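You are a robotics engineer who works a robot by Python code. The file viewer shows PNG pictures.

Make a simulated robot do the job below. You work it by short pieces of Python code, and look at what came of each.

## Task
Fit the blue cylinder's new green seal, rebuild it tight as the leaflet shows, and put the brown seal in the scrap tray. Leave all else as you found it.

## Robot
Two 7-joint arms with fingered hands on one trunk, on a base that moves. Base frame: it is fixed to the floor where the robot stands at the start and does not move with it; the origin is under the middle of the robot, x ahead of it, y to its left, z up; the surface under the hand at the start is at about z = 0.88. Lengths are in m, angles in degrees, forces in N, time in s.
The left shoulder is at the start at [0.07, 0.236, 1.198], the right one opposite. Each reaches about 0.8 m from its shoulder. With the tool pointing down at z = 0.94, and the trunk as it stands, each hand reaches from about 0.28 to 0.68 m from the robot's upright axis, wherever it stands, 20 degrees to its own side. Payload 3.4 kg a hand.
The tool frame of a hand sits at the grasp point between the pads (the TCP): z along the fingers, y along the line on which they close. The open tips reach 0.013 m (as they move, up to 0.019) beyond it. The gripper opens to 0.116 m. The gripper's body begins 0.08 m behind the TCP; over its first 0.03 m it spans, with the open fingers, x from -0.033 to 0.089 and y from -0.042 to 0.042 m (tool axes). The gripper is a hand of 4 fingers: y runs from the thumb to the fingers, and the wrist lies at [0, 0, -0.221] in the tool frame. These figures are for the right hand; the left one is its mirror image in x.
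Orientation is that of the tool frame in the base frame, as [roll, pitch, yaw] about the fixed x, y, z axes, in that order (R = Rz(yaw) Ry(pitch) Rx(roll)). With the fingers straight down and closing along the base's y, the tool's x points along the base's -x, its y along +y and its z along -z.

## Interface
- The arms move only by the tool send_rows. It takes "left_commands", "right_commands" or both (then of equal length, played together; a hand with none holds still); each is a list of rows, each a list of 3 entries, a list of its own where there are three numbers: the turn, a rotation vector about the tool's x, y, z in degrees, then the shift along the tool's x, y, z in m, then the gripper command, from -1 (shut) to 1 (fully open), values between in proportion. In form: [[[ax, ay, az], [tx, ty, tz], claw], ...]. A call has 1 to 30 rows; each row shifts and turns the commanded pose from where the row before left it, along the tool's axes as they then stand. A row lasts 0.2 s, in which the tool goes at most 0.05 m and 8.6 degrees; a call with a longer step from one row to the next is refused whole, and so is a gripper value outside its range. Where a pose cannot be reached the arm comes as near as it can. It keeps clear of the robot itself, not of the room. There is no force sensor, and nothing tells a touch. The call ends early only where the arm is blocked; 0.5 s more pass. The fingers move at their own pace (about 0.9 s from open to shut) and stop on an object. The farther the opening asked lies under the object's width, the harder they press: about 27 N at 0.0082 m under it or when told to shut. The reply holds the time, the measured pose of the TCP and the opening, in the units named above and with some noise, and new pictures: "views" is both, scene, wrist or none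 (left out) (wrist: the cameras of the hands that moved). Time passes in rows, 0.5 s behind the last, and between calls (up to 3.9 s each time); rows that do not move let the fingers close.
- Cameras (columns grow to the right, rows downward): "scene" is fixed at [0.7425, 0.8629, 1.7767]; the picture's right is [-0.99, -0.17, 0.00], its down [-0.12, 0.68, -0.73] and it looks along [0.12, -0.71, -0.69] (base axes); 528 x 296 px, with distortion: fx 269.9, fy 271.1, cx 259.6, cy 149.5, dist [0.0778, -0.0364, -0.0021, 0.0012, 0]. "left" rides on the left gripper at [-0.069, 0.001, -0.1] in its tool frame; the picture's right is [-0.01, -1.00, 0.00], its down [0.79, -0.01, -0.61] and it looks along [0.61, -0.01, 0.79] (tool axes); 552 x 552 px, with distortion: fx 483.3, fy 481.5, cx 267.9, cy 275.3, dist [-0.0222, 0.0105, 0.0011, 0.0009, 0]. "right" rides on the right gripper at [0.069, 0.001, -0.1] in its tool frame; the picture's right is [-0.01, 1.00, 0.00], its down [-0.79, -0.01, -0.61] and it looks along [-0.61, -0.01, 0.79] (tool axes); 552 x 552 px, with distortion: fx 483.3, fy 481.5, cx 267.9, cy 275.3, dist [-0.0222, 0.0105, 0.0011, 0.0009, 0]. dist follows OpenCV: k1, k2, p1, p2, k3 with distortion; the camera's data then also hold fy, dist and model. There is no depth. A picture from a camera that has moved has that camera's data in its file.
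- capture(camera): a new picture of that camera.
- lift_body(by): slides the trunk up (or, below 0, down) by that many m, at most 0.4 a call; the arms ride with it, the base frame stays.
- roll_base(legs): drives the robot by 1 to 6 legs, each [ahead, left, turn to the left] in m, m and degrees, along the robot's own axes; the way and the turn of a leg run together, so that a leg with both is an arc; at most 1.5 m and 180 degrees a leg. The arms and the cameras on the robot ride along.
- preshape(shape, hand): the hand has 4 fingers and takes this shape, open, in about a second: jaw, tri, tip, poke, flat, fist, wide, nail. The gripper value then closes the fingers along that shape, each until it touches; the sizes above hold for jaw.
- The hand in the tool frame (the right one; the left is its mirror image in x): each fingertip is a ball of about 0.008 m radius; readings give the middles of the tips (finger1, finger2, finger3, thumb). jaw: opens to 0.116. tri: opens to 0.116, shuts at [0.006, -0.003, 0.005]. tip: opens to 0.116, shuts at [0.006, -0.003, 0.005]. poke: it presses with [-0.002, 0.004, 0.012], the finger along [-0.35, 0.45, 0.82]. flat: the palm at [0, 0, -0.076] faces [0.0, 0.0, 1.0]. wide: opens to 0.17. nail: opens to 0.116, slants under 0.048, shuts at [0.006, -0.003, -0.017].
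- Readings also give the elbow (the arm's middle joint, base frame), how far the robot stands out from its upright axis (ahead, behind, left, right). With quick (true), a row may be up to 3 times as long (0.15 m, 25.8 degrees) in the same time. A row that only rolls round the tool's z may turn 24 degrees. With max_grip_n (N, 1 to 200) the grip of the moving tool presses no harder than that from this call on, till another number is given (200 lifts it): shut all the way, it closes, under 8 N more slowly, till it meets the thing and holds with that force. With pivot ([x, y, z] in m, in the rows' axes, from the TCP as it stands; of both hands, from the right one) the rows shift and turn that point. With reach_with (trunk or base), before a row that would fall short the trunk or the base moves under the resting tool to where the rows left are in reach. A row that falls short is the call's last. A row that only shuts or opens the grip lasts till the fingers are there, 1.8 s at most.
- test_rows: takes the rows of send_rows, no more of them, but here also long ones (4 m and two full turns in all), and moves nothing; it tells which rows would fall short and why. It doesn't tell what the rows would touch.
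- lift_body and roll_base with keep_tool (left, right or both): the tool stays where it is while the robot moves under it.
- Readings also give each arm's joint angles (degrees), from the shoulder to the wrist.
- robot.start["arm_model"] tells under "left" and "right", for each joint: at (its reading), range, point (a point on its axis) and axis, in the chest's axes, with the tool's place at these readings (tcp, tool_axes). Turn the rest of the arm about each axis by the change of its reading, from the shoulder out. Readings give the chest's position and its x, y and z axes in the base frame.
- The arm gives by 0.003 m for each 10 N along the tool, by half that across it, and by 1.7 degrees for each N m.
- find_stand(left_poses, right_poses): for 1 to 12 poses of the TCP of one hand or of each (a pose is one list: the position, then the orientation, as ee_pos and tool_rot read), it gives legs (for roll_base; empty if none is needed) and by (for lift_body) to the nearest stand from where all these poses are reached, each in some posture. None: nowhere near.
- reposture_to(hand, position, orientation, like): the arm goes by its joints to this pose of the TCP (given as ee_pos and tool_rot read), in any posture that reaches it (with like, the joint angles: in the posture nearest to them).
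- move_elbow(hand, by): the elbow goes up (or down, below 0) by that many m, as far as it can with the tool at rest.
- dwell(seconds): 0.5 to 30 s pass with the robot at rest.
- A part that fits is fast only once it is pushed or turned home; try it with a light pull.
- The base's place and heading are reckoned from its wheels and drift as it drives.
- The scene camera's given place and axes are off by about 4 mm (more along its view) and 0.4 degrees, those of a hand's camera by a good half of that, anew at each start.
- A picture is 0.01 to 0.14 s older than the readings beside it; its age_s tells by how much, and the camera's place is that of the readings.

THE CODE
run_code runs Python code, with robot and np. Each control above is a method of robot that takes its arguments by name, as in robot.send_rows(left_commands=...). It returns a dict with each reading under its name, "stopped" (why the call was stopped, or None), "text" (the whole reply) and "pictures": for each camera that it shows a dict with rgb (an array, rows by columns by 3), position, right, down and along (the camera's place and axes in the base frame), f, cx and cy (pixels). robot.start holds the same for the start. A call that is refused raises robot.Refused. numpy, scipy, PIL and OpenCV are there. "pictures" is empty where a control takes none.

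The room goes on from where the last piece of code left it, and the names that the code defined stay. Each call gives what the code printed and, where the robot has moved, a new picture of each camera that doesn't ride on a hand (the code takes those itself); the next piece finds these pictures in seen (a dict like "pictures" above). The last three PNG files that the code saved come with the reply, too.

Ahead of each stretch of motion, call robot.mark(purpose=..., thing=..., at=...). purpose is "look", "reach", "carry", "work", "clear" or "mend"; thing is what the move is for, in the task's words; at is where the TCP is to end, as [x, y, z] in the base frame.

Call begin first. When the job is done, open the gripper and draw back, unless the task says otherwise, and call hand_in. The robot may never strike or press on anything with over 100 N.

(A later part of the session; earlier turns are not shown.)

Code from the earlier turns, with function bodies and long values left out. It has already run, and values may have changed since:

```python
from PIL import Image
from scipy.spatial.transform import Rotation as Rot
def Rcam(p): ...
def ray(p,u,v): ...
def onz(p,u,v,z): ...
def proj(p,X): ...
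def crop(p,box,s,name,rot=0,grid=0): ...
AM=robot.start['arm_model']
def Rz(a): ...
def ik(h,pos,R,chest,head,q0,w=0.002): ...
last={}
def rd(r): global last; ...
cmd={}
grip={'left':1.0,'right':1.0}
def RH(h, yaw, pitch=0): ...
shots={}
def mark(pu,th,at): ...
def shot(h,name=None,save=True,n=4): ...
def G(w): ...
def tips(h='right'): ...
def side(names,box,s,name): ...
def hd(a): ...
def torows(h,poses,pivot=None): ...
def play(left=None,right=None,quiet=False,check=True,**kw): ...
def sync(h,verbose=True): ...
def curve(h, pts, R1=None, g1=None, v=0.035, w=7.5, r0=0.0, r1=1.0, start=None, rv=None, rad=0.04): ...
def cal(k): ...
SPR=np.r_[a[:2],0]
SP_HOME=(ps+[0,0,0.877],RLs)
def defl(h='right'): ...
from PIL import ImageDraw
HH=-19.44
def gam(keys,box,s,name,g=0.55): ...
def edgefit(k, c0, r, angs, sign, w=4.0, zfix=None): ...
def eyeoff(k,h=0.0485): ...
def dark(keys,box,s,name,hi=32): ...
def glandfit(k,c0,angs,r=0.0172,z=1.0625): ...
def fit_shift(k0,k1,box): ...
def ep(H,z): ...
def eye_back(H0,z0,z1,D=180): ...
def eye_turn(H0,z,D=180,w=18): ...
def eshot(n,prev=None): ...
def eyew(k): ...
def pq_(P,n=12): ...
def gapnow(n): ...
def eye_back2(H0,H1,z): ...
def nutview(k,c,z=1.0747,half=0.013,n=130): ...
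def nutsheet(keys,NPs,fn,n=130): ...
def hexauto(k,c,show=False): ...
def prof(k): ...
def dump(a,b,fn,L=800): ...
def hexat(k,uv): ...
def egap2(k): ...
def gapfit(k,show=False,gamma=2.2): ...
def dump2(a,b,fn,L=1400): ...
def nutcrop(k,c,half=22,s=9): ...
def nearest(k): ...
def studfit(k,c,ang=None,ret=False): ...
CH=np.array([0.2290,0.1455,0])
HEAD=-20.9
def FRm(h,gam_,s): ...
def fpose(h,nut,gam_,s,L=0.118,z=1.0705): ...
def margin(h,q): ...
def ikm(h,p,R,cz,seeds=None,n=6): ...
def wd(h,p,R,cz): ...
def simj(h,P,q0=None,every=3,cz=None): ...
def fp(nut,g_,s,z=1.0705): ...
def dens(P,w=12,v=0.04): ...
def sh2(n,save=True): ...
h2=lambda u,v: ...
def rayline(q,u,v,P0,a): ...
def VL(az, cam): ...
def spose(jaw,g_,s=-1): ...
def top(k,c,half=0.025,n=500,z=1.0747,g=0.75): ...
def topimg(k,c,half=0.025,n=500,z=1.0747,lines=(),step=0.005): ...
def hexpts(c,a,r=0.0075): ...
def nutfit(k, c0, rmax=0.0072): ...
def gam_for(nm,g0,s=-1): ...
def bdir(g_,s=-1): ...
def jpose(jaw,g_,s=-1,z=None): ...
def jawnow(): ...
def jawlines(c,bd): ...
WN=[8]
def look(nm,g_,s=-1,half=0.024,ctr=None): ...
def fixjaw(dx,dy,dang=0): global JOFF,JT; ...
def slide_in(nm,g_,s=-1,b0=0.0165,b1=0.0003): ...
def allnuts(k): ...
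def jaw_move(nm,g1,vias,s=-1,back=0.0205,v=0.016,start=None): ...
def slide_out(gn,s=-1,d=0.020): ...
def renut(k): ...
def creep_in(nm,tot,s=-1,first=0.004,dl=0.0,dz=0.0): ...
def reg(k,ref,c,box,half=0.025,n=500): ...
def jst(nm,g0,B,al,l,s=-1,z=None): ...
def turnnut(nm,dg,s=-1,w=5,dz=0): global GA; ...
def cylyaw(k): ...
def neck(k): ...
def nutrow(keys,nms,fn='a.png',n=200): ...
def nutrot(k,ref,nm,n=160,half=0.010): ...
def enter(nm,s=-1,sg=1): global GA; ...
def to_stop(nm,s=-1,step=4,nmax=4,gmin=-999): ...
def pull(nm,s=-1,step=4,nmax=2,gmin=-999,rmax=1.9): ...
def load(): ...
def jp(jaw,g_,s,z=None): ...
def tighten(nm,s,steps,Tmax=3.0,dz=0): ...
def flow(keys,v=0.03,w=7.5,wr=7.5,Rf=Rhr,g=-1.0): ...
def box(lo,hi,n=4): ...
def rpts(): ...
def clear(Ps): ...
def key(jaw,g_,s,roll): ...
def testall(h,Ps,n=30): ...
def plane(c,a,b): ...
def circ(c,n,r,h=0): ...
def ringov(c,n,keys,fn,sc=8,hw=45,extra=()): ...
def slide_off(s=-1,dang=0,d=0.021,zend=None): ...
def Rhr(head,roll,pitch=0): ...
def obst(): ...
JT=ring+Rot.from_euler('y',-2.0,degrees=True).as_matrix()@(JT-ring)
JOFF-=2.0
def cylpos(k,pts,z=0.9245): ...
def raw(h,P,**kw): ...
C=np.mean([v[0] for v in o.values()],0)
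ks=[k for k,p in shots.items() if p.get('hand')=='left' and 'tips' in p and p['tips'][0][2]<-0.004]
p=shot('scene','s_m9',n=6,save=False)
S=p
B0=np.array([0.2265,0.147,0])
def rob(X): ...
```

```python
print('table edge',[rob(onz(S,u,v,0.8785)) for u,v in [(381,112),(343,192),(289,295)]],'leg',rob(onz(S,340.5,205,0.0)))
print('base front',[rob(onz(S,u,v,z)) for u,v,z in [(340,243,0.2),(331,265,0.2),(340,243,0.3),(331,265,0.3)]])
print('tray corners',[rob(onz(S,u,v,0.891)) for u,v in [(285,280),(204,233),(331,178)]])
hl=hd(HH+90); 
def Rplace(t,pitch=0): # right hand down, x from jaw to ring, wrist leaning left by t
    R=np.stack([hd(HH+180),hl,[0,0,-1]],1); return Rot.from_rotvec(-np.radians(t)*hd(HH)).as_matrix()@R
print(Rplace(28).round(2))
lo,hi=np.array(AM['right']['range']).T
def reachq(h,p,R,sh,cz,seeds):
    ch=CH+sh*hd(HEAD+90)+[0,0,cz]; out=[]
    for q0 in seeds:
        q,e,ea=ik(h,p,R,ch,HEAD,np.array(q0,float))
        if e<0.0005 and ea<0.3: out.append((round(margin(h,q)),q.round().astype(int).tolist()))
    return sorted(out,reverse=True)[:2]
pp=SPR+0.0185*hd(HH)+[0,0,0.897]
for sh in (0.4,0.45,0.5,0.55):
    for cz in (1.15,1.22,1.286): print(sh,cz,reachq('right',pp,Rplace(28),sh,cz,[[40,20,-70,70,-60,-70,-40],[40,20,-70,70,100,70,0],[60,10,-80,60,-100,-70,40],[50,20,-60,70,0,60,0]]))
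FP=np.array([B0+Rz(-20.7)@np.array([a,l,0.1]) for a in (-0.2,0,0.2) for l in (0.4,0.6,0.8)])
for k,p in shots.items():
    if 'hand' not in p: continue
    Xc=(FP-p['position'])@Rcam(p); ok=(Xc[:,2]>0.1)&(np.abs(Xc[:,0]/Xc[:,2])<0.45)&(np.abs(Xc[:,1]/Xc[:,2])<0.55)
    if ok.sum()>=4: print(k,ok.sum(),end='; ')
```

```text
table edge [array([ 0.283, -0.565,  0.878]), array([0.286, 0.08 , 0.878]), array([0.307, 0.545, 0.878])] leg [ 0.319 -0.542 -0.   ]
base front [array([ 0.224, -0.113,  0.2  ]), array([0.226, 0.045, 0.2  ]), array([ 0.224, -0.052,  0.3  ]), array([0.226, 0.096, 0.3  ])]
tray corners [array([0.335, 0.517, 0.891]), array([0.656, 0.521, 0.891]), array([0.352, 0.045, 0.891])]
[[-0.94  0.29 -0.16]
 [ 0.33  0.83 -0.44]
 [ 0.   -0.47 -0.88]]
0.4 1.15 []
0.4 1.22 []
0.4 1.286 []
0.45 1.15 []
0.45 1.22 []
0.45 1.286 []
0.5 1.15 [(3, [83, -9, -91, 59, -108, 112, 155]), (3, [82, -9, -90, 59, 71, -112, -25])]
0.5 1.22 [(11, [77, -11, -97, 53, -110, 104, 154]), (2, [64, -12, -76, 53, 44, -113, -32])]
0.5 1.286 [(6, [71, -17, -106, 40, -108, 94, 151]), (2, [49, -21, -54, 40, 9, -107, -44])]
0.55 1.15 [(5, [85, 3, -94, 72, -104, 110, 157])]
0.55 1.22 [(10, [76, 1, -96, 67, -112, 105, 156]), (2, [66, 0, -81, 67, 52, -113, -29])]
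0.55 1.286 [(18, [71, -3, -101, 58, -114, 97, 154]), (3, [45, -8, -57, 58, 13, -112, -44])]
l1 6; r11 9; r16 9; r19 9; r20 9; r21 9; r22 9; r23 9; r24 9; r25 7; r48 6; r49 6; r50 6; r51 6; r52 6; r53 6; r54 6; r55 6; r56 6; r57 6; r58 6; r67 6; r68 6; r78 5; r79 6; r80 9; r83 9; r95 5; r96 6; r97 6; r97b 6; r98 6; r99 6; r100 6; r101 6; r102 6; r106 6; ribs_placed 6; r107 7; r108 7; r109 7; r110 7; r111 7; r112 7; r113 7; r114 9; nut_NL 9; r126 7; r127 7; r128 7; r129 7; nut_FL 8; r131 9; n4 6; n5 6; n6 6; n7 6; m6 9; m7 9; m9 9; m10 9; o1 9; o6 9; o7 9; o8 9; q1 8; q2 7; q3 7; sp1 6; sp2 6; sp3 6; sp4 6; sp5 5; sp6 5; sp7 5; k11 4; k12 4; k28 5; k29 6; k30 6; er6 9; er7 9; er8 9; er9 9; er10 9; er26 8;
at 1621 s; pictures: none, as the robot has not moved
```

```python
ims=[]
FP2=[B0+Rz(-20.7)@np.array([a,l,0.0]) for a,l in [(-0.27,0.3),(-0.27,0.95),(0.27,0.95),(0.27,0.3)]]
for k in ['r11','r19','r80','r114','m9','o6','er8','l1']:
    p=shots[k]; im=Image.fromarray(p['rgb']).resize((414,414)); dr=ImageDraw.Draw(im)
    pts=np.vstack([np.linspace(FP2[i],FP2[(i+1)%4],12) for i in range(4)]); Xc=(pts-p['position'])@Rcam(p); ok=(Xc[:,2]>0.1)&(np.abs(Xc[:,0]/Xc[:,2])<0.7)&(np.abs(Xc[:,1]/Xc[:,2])<0.7)
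    for x in proj(p,pts[ok])*0.75: dr.ellipse([x[0]-2,x[1]-2,x[0]+2,x[1]+2],fill='red')
    dr.text((3,3),k,fill='yellow'); ims.append(np.array(im))
Image.fromarray(np.vstack([np.hstack(ims[:4]),np.hstack(ims[4:])])).save('a.png')
for sh in (0.6,0.65,0.7):
    for cz in (1.2,1.286,1.35): print(sh,cz,reachq('right',pp,Rplace(26),sh,cz,[[40,20,-70,70,-60,-70,-40],[40,20,-70,70,100,70,0],[70,0,-100,60,-110,100,150],[70,0,-100,60,70,-100,-30]]))
```

```text
0.6 1.2 [(10, [79, 13, -95, 81, 71, -105, -23]), (10, [79, 13, -95, 81, -109, 105, 157])]
0.6 1.286 [(19, [72, 9, -100, 71, 66, -96, -25]), (17, [72, 9, -101, 71, -114, 95, 155])]
0.6 1.35 [(27, [65, 4, -103, 59, 62, -88, -28]), (19, [66, 4, -104, 59, -117, 88, 153])]
0.65 1.2 [(11, [80, 23, -95, 88, -110, 104, 155]), (11, [80, 23, -96, 88, 70, -104, -25])]
0.65 1.286 [(21, [72, 19, -101, 79, 65, -94, -26]), (17, [73, 18, -102, 79, -114, 94, 155])]
0.65 1.35 [(27, [65, 14, -102, 68, 60, -88, -28]), (19, [67, 14, -104, 68, -118, 87, 153])]
0.7 1.2 [(14, [82, 31, -99, 94, 70, -101, -28]), (14, [82, 31, -99, 94, -109, 101, 152])]
0.7 1.286 [(23, [74, 27, -102, 85, 64, -92, -28]), (19, [75, 27, -104, 85, -114, 91, 153])]
0.7 1.35 [(27, [64, 23, -99, 74, 56, -88, -31]), (21, [67, 22, -104, 74, -120, 85, 151])]
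at 1621 s; pictures: a.png
```

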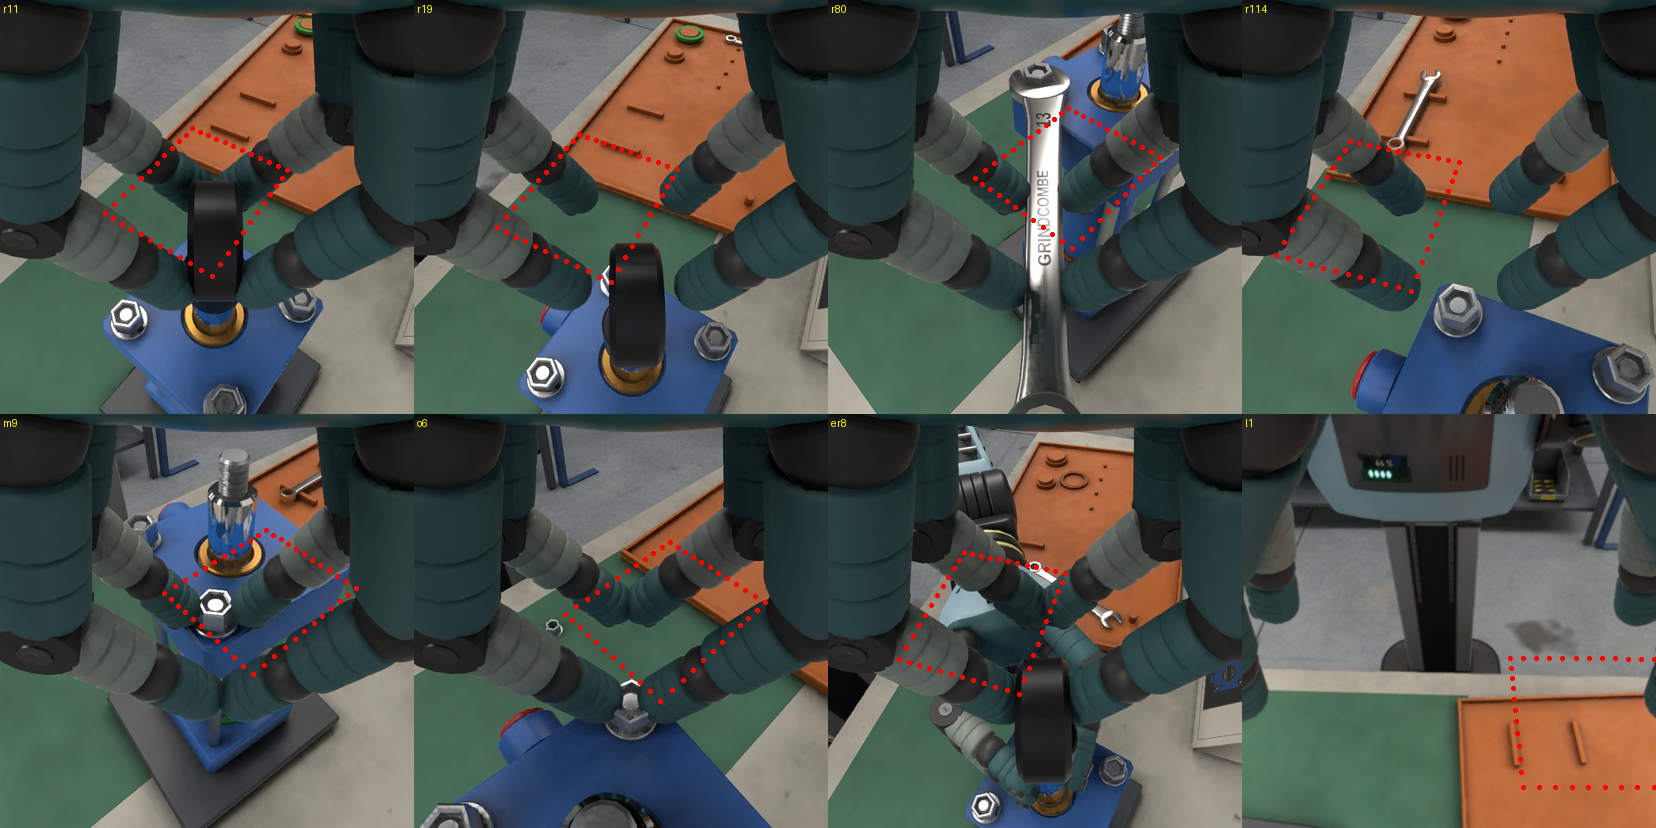

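```python
def wr_(a,l,z): return B0+Rz(-20.7)@np.array([a,l,0])+[0,0,z]
Rh=SP_HOME[1]
for dd in (0.064,0.072,0.080,0.088):
    print(dd,[(cz,(lambda m:(None if m[0] is None else (round(m[0]),round(m[1][3]))))(ikm('left',SPR+dd*hd(HH)+[0,0,0.877],Rh,cz,seeds=[[60,10,-70,30,-100,80,20]],n=4))) for cz in (1.05,1.10,1.14)])
for k in ('l29','l31','wl2'): print(k,shots[k].keys())
print(JT,JOFF,last['left_joint angles'],last['right_joint angles'])
```

```text
0.064 [(1.05, (15, 61)), (1.1, (22, 62)), (1.14, (23, 62))]
0.072 [(1.05, (14, 58)), (1.1, (21, 59)), (1.14, (21, 58))]
0.08 [(1.05, (10, 54)), (1.1, (19, 55)), (1.14, (28, 55))]
0.088 [(1.05, (13, 50)), (1.1, (17, 52)), (1.14, (24, 51))]
l29 dict_keys(['position', 'right', 'down', 'along', 'f', 'cx', 'cy', 'fy', 'dist', 'model', 'age_s', 'rgb', 'tcp', 'R', 'cmd', 'tips', 'hand', 'up', 'aim'])
l31 dict_keys(['position', 'right', 'down', 'along', 'f', 'cx', 'cy', 'fy', 'dist', 'model', 'age_s', 'rgb', 'tcp', 'R', 'cmd', 'tips', 'hand', 'up'])
wl2 dict_keys(['position', 'right', 'down', 'along', 'f', 'cx', 'cy', 'fy', 'dist', 'model', 'age_s', 'rgb', 'tcp', 'R', 'cmd', 'tips', 'hand', 'up', 'aim'])
[-0.13064712 -0.0011      0.00753785] -12.200000000000001 [72.8, -9.0, -57.7, 69.7, -138.8, 81.2, -62.9] [4.0, 93.4, -57.7, 135.9, -63.0, -64.9, -48.1]
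at 1621 s; pictures: none, as the robot has not moved
```

```python
DZ=0.15; RHo=FRm('right',249.3,1); pRo=wr_(0.50,0.0,0.957)
gp=pRo+RHo@np.array([-0.0686,-0.0007,0.0045]); hdg=67.2; RLo=RH('left',hdg,0); print(gp,RLo.round(2))
QR=curve('right',[wr_(0.435,-0.12,1.095),wr_(0.455,0.0,1.107),pRo+[0,0,DZ]],RHo,v=0.036,rad=0.05)
pl=gp+[0,0,-0.011+0.03+DZ]; p0=cmd['left'][0]
QL=curve('left',[p0+0.09*hd(112)+[0,0,0.03],pl+[0,0,0.05],pl],RLo,g1=1.0,v=0.034,w=7.5,r0=0.15,r1=0.85,rad=0.05)
print(len(QR),len(QL)); print([c[0] for c in clear(QR)])
for (p,R,g),(p2,R2,g2) in zip(QL,QR+[QR[-1]]*9): print(rob(p),rob(p2))
N=max(len(QL),len(QR)); print(robot.test_rows(left_commands=torows('left',QL+[QL[-1]]*(N-len(QL))),right_commands=torows('right',QR+[QR[-1]]*(N-len(QR))))['text'])
simj('left',QL); simj('right',QR)
```

```text
[0.72267989 0.0328434  0.9577    ] [[ 0.39  0.92  0.  ]
 [ 0.92 -0.39  0.  ]
 [ 0.    0.   -1.  ]]
13 15
[54, 51, 56, 68, 59, 61, 61, 61, 70, 82, 90, 82, 79]
[ 0.568 -0.16   1.161] [ 0.447 -0.315  1.081]
[ 0.557 -0.149  1.166] [ 0.445 -0.292  1.082]
[ 0.543 -0.133  1.173] [ 0.443 -0.259  1.085]
[ 0.529 -0.116  1.18 ] [ 0.441 -0.226  1.087]
[ 0.519 -0.096  1.184] [ 0.439 -0.193  1.09 ]
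[ 0.512 -0.075  1.186] [ 0.438 -0.16   1.092]
[ 0.509 -0.052  1.185] [ 0.438 -0.128  1.095]
[ 0.508 -0.029  1.184] [ 0.44  -0.095  1.098]
[ 0.507 -0.006  1.182] [ 0.445 -0.062  1.101]
[0.507 0.016 1.18 ] [ 0.451 -0.03   1.104]
[0.506 0.039 1.178] [ 0.467 -0.002  1.107]
[0.505 0.06  1.169] [ 0.49  -0.     1.107]
[0.505 0.069 1.15 ] [ 0.5   -0.     1.107]
[0.505 0.069 1.134] [ 0.5   -0.     1.107]
[0.505 0.069 1.127] [ 0.5   -0.     1.107]
every row is in reach
left fingertips at the last pose, as now bent (base frame): [[0.776, -0.01, 1.121], [0.791, 0.025, 1.121], [0.67, 0.076, 1.121], [0.655, 0.042, 1.122]]
right fingertips at the last pose, as now bent (base frame): [[0.689, -0.048, 1.105], [0.702, -0.012, 1.102], [0.703, -0.012, 1.115], [0.689, -0.048, 1.114]]
0 [ 0.701 -0.204  1.161] [72, -8, -57, 71, -139, 82, -63] elbow [0.59 0.19 1.22] wrist [ 0.63 -0.09  1.34] 0.0 0.0
3 [ 0.68  -0.149  1.18 ] [77, 3, -62, 86, -125, 87, -62] elbow [0.62 0.24 1.24] wrist [ 0.62 -0.04  1.36] 0.0 0.0
6 [ 0.685 -0.082  1.185] [85, 13, -66, 86, -104, 93, -82] elbow [0.64 0.28 1.28] wrist [ 0.66 -0.01  1.39] 0.0 0.0
9 [ 0.706 -0.017  1.18 ] [92, 18, -73, 82, -91, 99, -106] elbow [0.65 0.3  1.3 ] wrist [0.7  0.02 1.4 ] 0.0 0.0
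12 [0.723 0.033 1.15 ] [92, 22, -78, 82, -89, 103, -122] elbow [0.65 0.32 1.3 ] wrist [0.72 0.03 1.37] 0.0 0.0
14 [0.723 0.033 1.127] [90, 23, -80, 83, -91, 101, -122] elbow [0.65 0.32 1.29] wrist [0.72 0.03 1.35] 0.0 0.0
0 [ 0.533 -0.306  1.081] [4, 91, -57, 136, -62, -64, -51] elbow [ 0.12 -0.36  1.27] wrist [ 0.32 -0.23  1.08] 0.0 0.0
3 [ 0.559 -0.221  1.087] [7, 72, -59, 140, -58, -68, -75] elbow [ 0.14 -0.34  1.18] wrist [ 0.35 -0.14  1.09] 0.0 0.0
6 [ 0.591 -0.127  1.095] [12, 47, -66, 137, -59, -74, -96] elbow [ 0.19 -0.29  1.09] wrist [ 0.38 -0.05  1.09] 0.0 0.0
9 [ 0.638 -0.04   1.104] [18, 23, -71, 125, -61, -79, -107] elbow [ 0.26 -0.21  1.04] wrist [0.43 0.04 1.1 ] 0.0 0.0
12 [ 0.694 -0.03   1.107] [25, 16, -69, 114, -56, -76, -107] elbow [ 0.3  -0.19  1.05] wrist [0.49 0.05 1.11] 0.0 0.0
at 1621 s; pictures: scene
```

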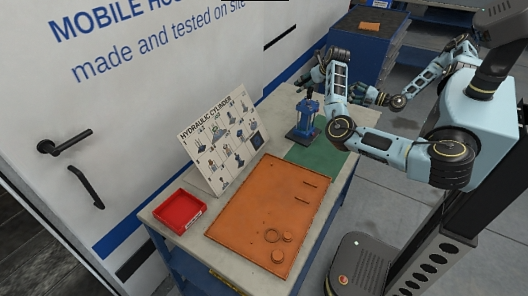

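```python
rd(robot.preshape(shape='nail',hand='left')); grip['left']=1.0; sync('left')
pl=gp+0.004*hd(hdg)+[0,0,-0.011+0.032+DZ]; p0=cmd['left'][0]
QL=curve('left',[p0+0.09*hd(105)+[0,0,0.05],pl+[0,0,0.065],pl],RLo,v=0.036,w=7.5,r0=0.15,r1=0.85,rad=0.045)
n=len(QL); QL=[(p,R,float(np.interp(i,[4,n-4],[1,G(0.028)]))) for i,(p,R,_) in enumerate(QL)]
mark('carry','spanner, to pass it to the left hand',pRo)
play(left=QL,right=QR); print(rob(last['right_elbow']),rob(last['left_elbow']))
sh2(104); WN[0]=105; tips('left'); tips('right')
```

```text
sync left drift [ 0.1  0.2 -0.9] [-0.   -0.01 -0.02] meas-aim [ 0.1 -1.1  0.1]
left pos [0.7253 0.0374 1.1295] err mm [1.1 0.9 0.8] deg [0.2 0.1 0.2] w 0.0277 q [91.5, 23.8, -80.3, 84.5, -89.7, 100.5, -121.0] t 1626.4
right pos [ 0.6936 -0.0305  1.1092] err mm [-0.6 -0.8  2.2] deg [0.2 0.2 0.1] w 0.0068 q [21.8, 15.0, -66.4, 115.4, -57.1, -74.4, -109.3] t 1626.4
[ 0.181 -0.282  1.039] [0.332 0.32  1.296]
[[-0.0183, 0.0228, -0.017], [0.0189, 0.0223, -0.0175], [0.0191, -0.0224, -0.0177], [-0.0183, -0.0222, -0.0174]]
[[0.0196, 0.0025, 0.0021], [-0.0185, 0.0055, 0.0001], [-0.0187, -0.0075, 0.0025], [0.0186, -0.0056, 0.0029]]
at 1626 s; pictures: scene, wl104.png, wr104.png
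```

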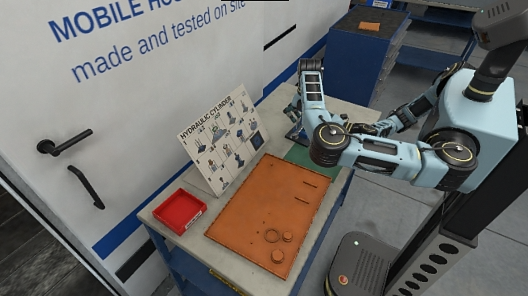

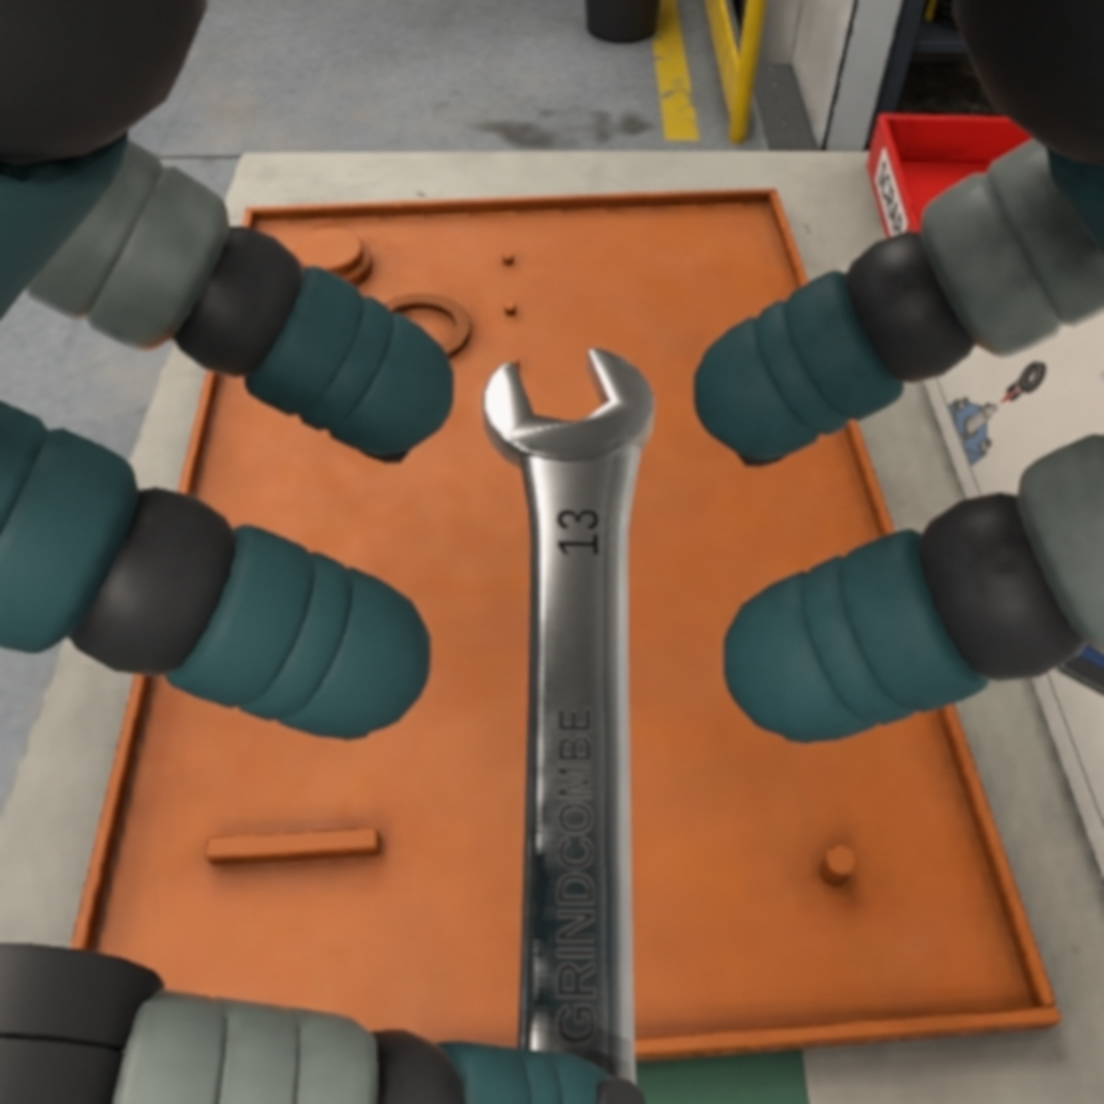

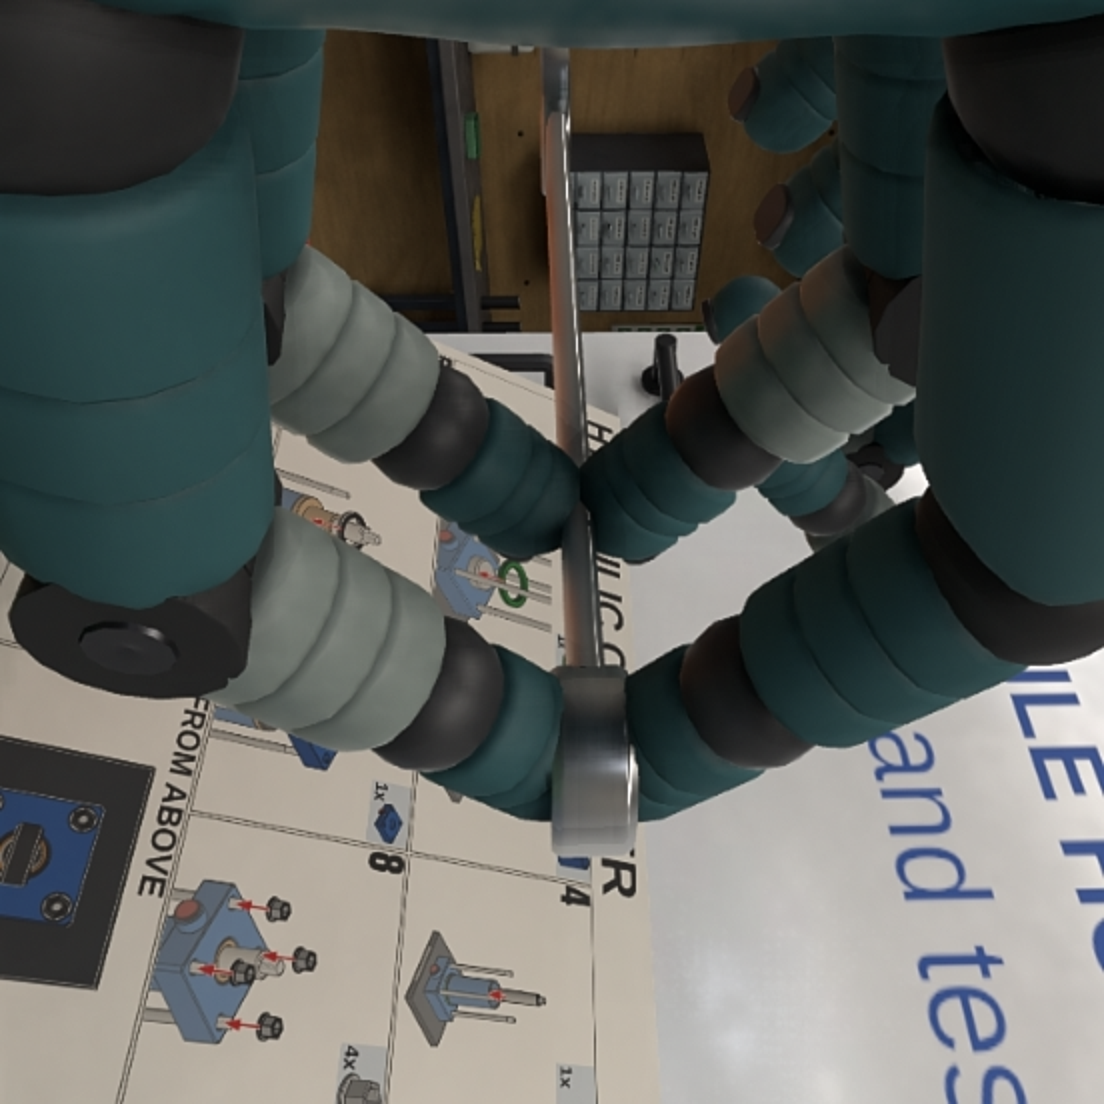

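```python
rd(robot.lift_body(by=-DZ)); sync('left'); sync('right'); print(last['chest position'])
sh2(105); WN[0]=106
L=cal('wl105'); Rr=cal('wr105')
print(cmd['left'][0],cmd['right'][0],rob(last['right_elbow']))
```

```text
sync left drift [   0.2    0.7 -150.4] [0.02 0.02 0.04] meas-aim [-0.   0.2 -0.3]
sync right drift [  -0.7   -0.2 -148.5] [ 0.18 -0.04 -0.04] meas-aim [-1.6 -0.1  1.8]
[0.2289, 0.1468, 1.1373]
[0.7244423  0.03718108 0.97825002] [ 0.69356254 -0.02988931  0.95852671] [ 0.18  -0.284  0.889]
at 1629 s; pictures: scene, wl105.png, wr105.png
```

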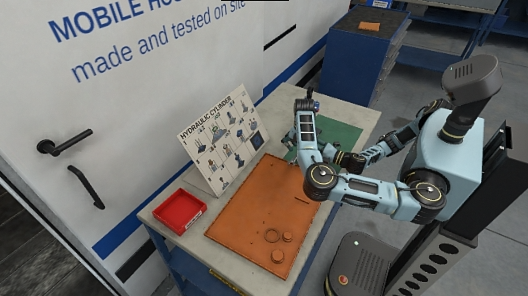

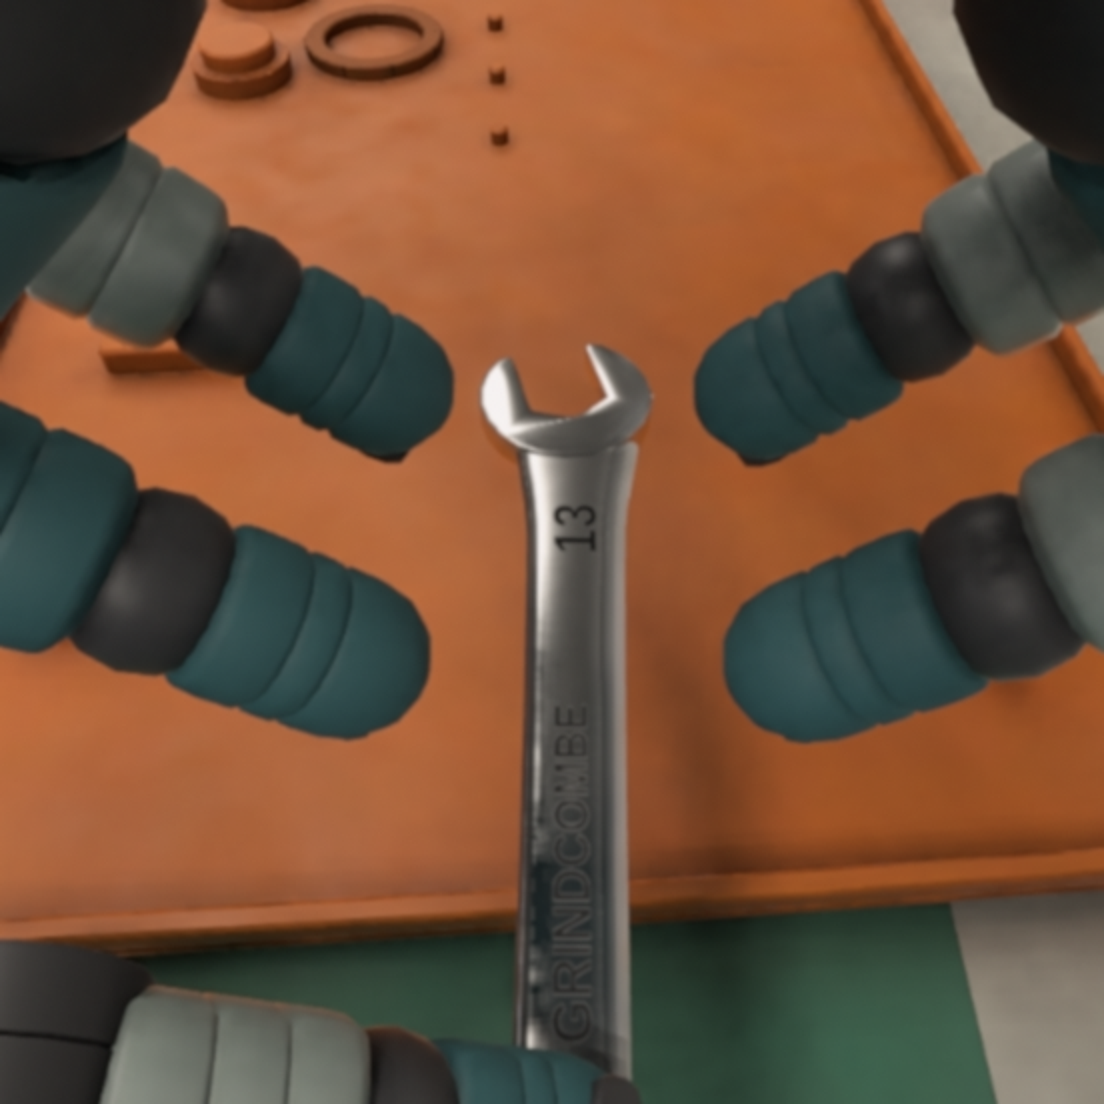

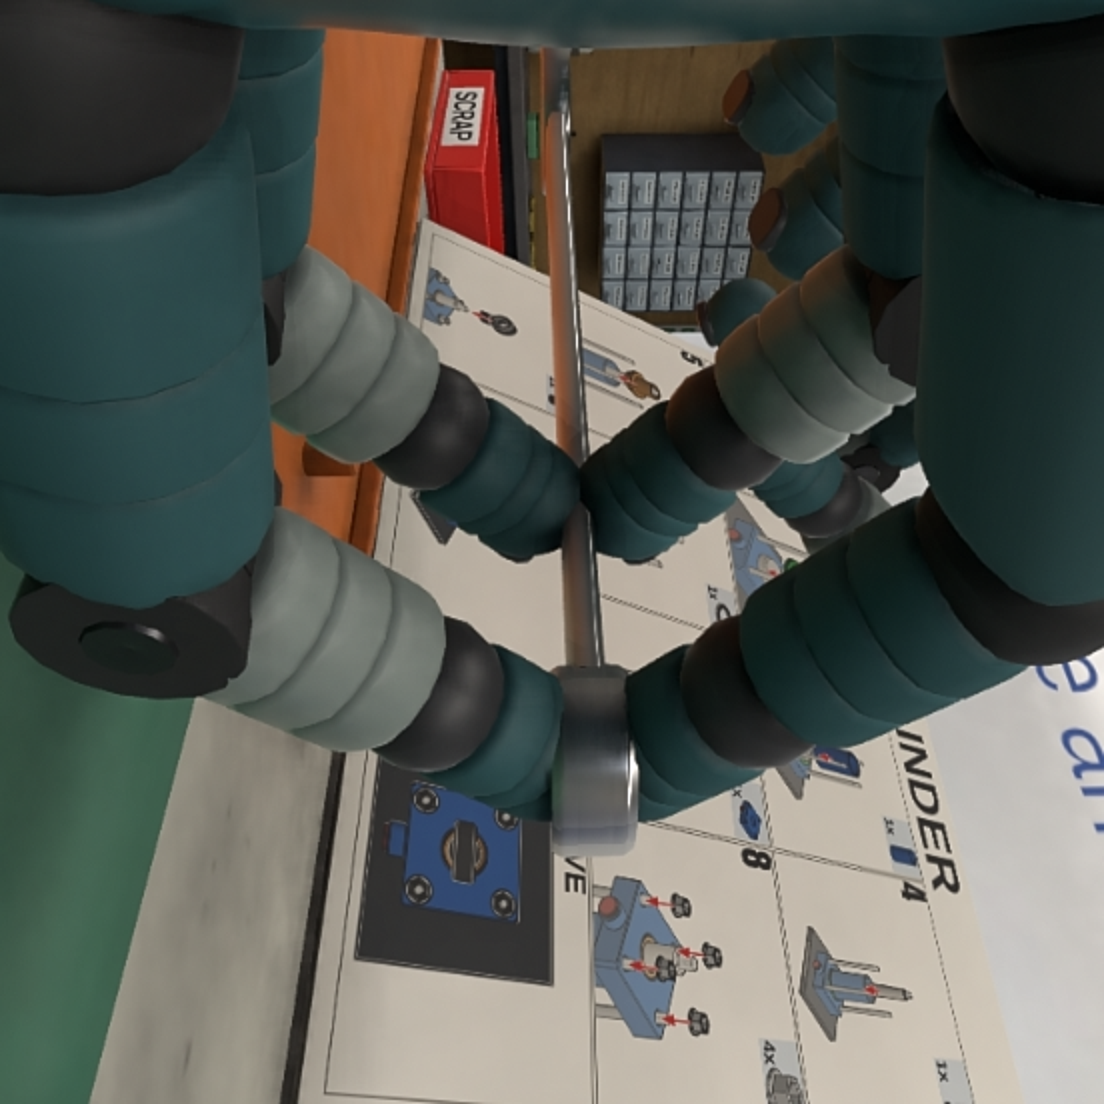

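```python
pL,RL_=cmd['left']
def onplane(c,u,v,P0,n): o,d=ray(c,u,v); return o+d*((P0-o)@n)/(d@n)
H=[onplane(Rr,*h2(u,v),pL,RL_[:,1]) for u,v in [(559.5,150),(563,220),(568,310),(574,420)]]
for X in H: print('handle in left frame',(RL_.T@(X-pL)*1000).round(1))
for (u,v),yy in [((724,101),1),((749,222),1),((697,318),-1)]:
    print('nail',[(RL_.T@(onplane(Rr,*h2(u,v),pL+s*0.0195*RL_[:,1],RL_[:,1])-pL)*1000).round(1) for s in (1,-1)])
zt=np.mean([X[2] for X in H])
for a,b in [((529,560),(625,560)),((523,800),(628,800)),((516,1030),(631,1030))]:
    A_,B_=onz(L,*h2(*a),zt),onz(L,*h2(*b),zt); print('centre',(RL_.T@((A_+B_)/2-pL)*1000).round(1),'w',np.linalg.norm(A_-B_).round(4))
print('jaw',(RL_.T@(onz(L,*h2(559,385),zt+0.002)-pL)*1000).round(1),'right finger edge',(RL_.T@(onz(L,*h2(500,1042),zt+0.014)-pL)*1000).round(1),(RL_.T@(onz(L,*h2(60,940),zt+0.05)-pL)*1000).round(1))
```

```text
handle in left frame [42.9  0.  20.3]
handle in left frame [17.4  0.  19.8]
handle in left frame [-9.8 -0.  19.2]
handle in left frame [-36.7  -0.   18.6]
nail [array([103.6,  19.5, -22.5]), array([ 23.2, -19.5,  -8.5])]
nail [array([ 47.4,  19.5, -21.6]), array([-14.7, -19.5,  -7.9])]
nail [array([13.3, 19.5, -6.7]), array([-37.7, -19.5,   2.1])]
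centre [20.5  0.4 19.5] w 0.0148
centre [-18.7   0.4  19.5] w 0.0136
centre [-46.2   0.3  19.5] w 0.013
jaw [57.6 -2.9 17.5] right finger edge [-50.1  -7.    5.5] [-50.6 -35.5 -30.5]
at 1629 s; pictures: none, as the robot has not moved
```

```python
R1=RL_@Rot.from_euler('y',-1.2,degrees=True).as_matrix(); p1=pL+RL_@np.array([-0.010,0.0004,0.0318])
mark('reach','spanner',p1)
play(left=curve('left',[p1],R1,g1=G(0.024),v=0.01)); tips('left'); defl('left'); defl('right')
sh2(106,save=False); WN[0]=107
crop(shots['wr106'],(230,20,380,290),4,'a.png',grid=10); crop(shots['wl106'],(130,120,430,420),3,'b.png',grid=10)
```

```text
left pos [0.7222 0.0266 0.9467] err mm [ 1.3 -1.2  0.3] deg [-0.1  0.1  0.1] w 0.025 q [87.6, 23.3, -81.2, 84.8, -92.4, 96.4, -120.6] t 1630.5
[[-0.0187, 0.0195, -0.0166], [0.0197, 0.0193, -0.0182], [0.0191, -0.0193, -0.0182], [-0.019, -0.0199, -0.0163]]
  tool-frame err mm [-0.6  1.6 -0.2] deg [ 0.1 -0.1 -0.1] tips y [19.5, 19.3, -19.3, -19.9] z [-16.6, -18.2, -18.2, -16.3]
  tool-frame err mm [ 0.6 -1.4 -1.3] deg [-0.2 -0.1 -0.1] tips y [2.5, 5.5, -7.0, -5.6] z [2.1, 0.1, 0.7, 2.9]
at 1630 s; pictures: scene, a.png, b.png
```

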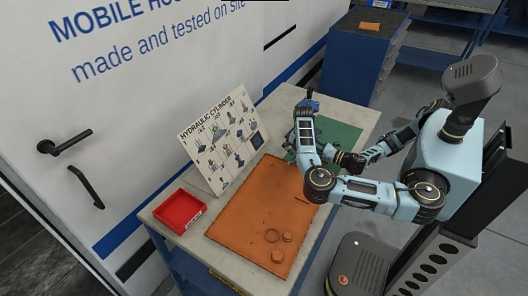

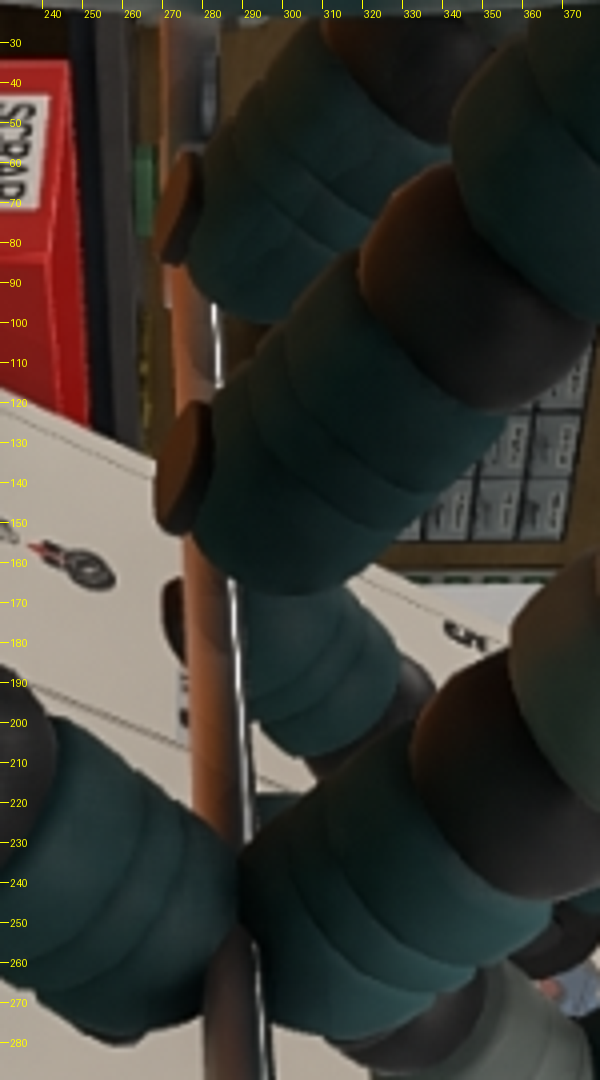

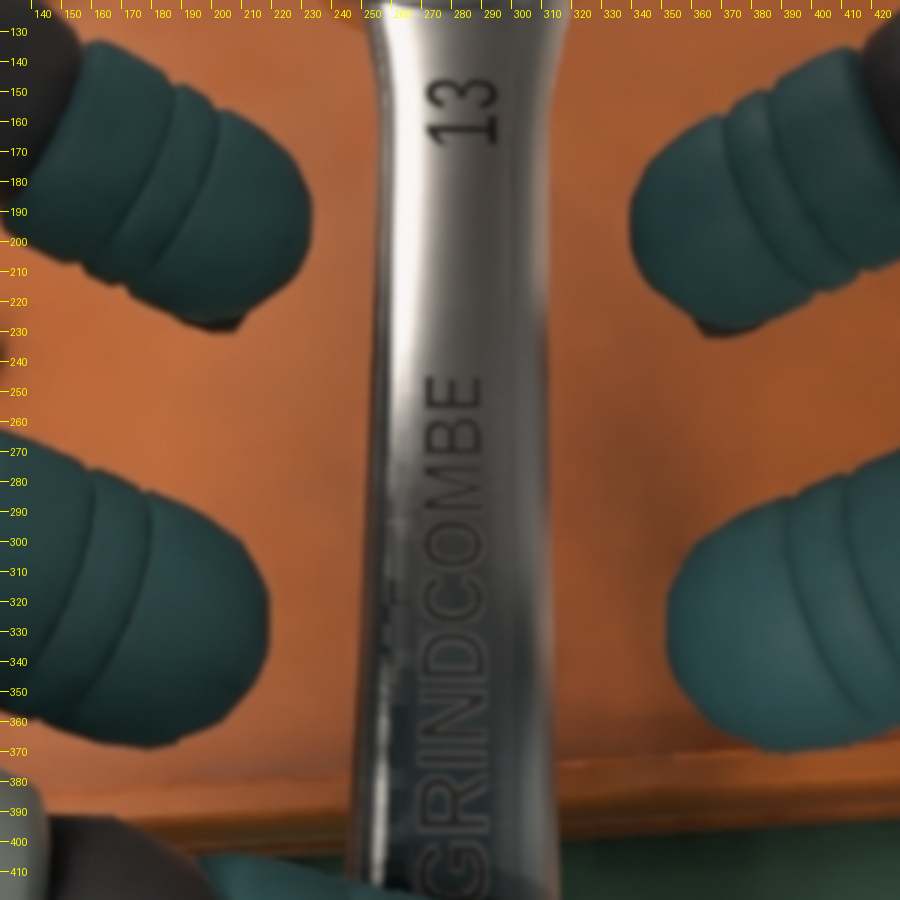

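```python
p1,R1=cmd['left']; p1=p1+R1@np.array([0,0.0002,0.0002])
play(left=[(p1,R1,-1.0)]*3,max_grip_n=6); defl('left'); defl('right')
sh2(107,save=False); WN[0]=108
crop(shots['wr107'],(230,20,380,290),4,'a.png',grid=10); crop(shots['wl107'],(130,120,430,420),3,'b.png',grid=10)
```

```text
left pos [0.7219 0.0271 0.9471] err mm [ 0.8 -0.6  0.9] deg [-0.2  0.1  0.1] w 0.006 q [87.6, 23.5, -81.1, 85.1, -92.3, 96.4, -120.6] t 1632.0
  tool-frame err mm [-0.3  1.  -0.8] deg [ 0.1 -0.2 -0.1] tips y [9.9, 9.7, -11.6, -10.4] z [-18.2, -17.8, -17.8, -17.6]
  tool-frame err mm [ 0.7 -1.2 -0.2] deg [-0.2 -0.2 -0.2] tips y [2.5, 5.5, -7.0, -5.3] z [2.1, 0.1, 0.7, 2.5]
at 1632 s; pictures: scene, a.png, b.png
```

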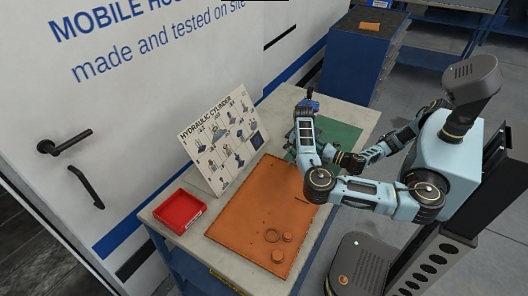

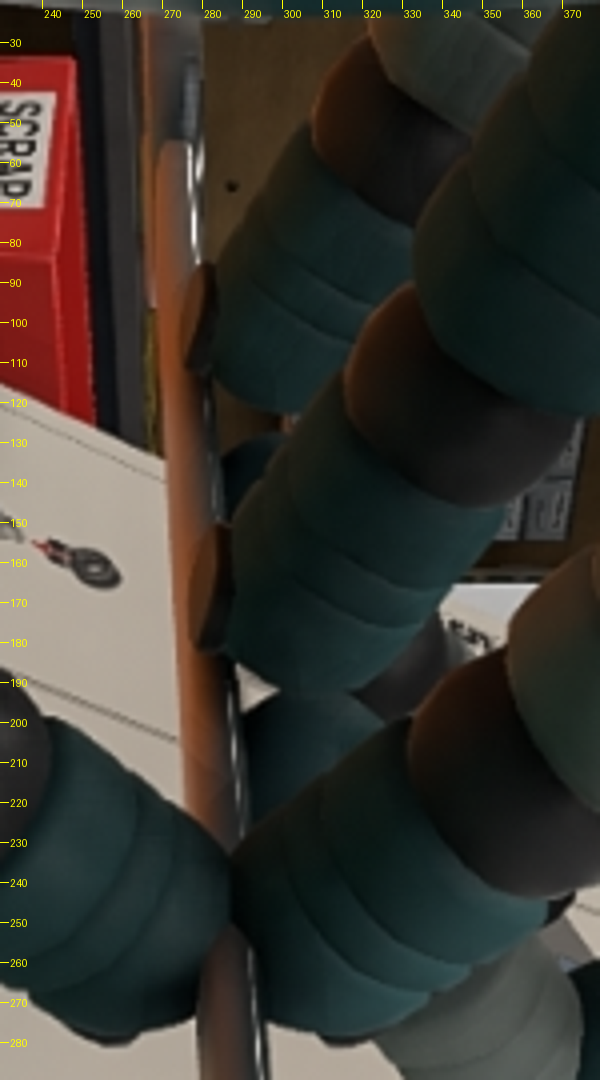

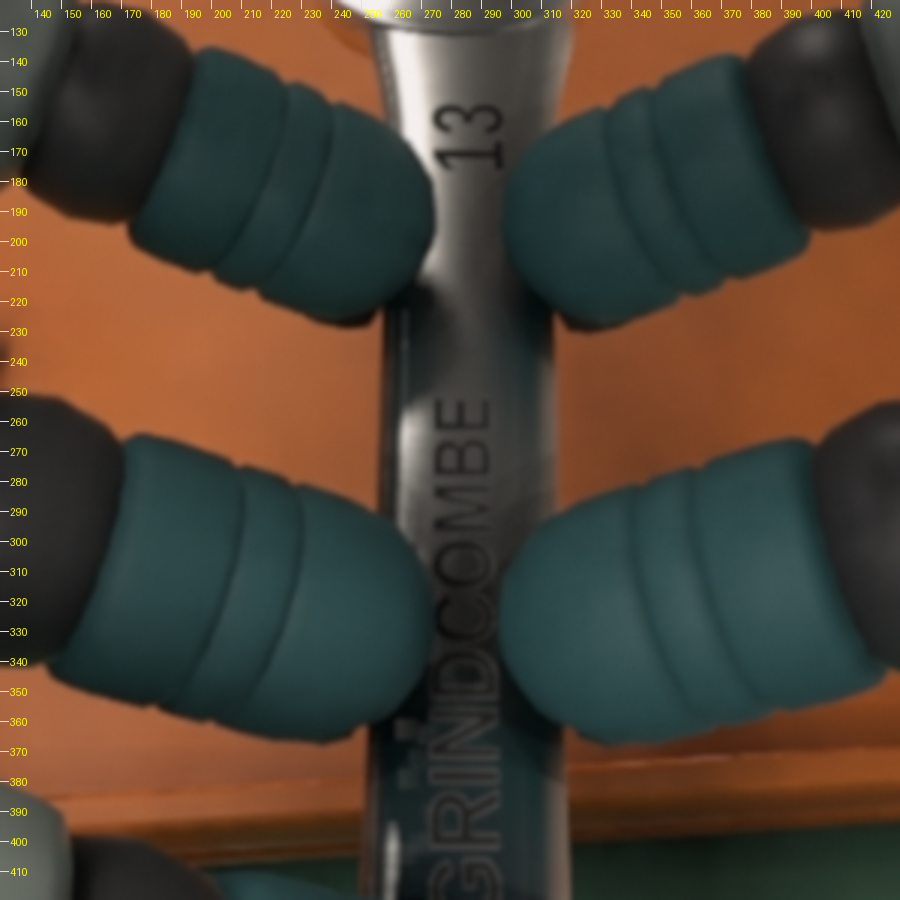

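```python
p,R=cmd['right']
play(right=[(p,R,G(0.004)),(p,R,G(0.009)),(p,R,G(0.011))],quiet=True); defl('left'); defl('right')
sh2(108,save=False); WN[0]=109
side(['wr107','wr108'],(230,20,380,440),2,'a.png'); side(['wl107','wl108'],(180,20,400,480),2,'b.png')
```

```text
tool-frame err mm [-0.2  1.1 -0.3] deg [-0.  -0.4  0. ] tips y [9.9, 10.1, -9.8, -10.4] z [-18.2, -16.8, -17.9, -17.6]
  tool-frame err mm [ 0.8 -1.5 -0.4] deg [-0.3 -0.1 -0.1] tips y [6.2, 9.7, -8.3, -9.7] z [2.9, 2.4, 1.0, 3.1]
at 1633 s; pictures: scene, a.png, b.png
```

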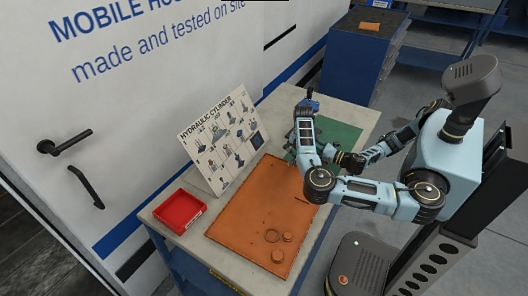

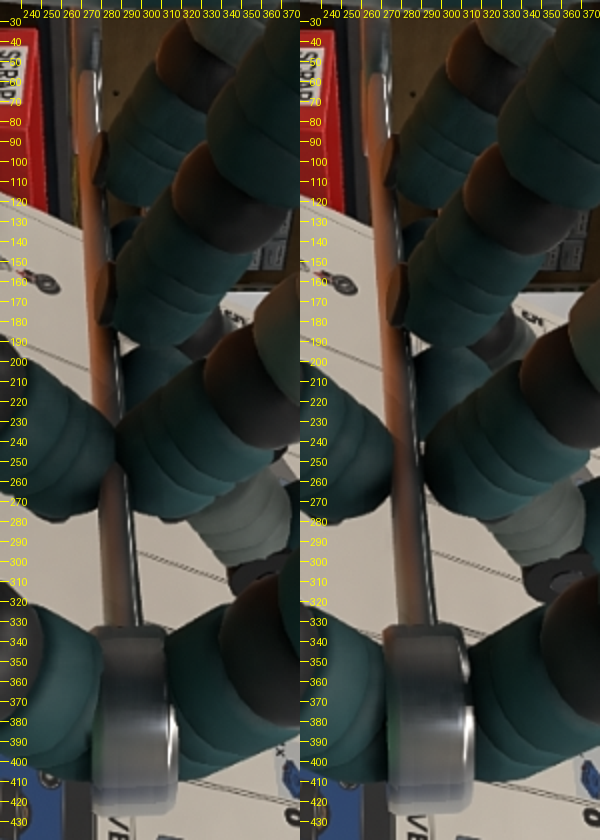

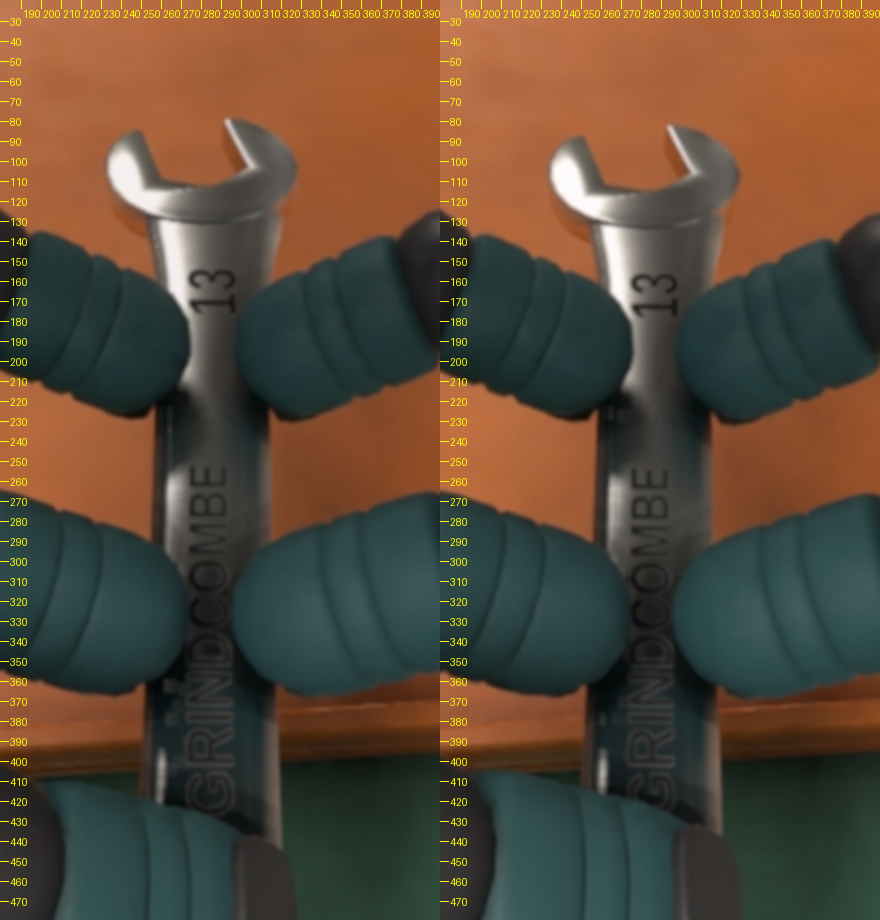

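```python
play(right=[(p,R,G(0.015)),(p,R,G(0.019))],quiet=True); defl('left'); defl('right')
sh2(109,save=False); WN[0]=110
side(['wr108','wr109'],(230,20,380,440),2,'a.png'); side(['wl108','wl109'],(180,20,400,480),2,'b.png')
```

```text
tool-frame err mm [1.1 1.2 0.5] deg [ 0.1 -0.1 -0.1] tips y [9.9, 10.1, -9.8, -10.4] z [-18.2, -16.8, -17.9, -17.6]
  tool-frame err mm [ 0.5 -1.3 -0.3] deg [-0.3 -0.1  0. ] tips y [17.9, 16.7, -17.9, -17.2] z [3.7, 4.2, 5.1, 4.1]
at 1635 s; pictures: scene, a.png, b.png
```

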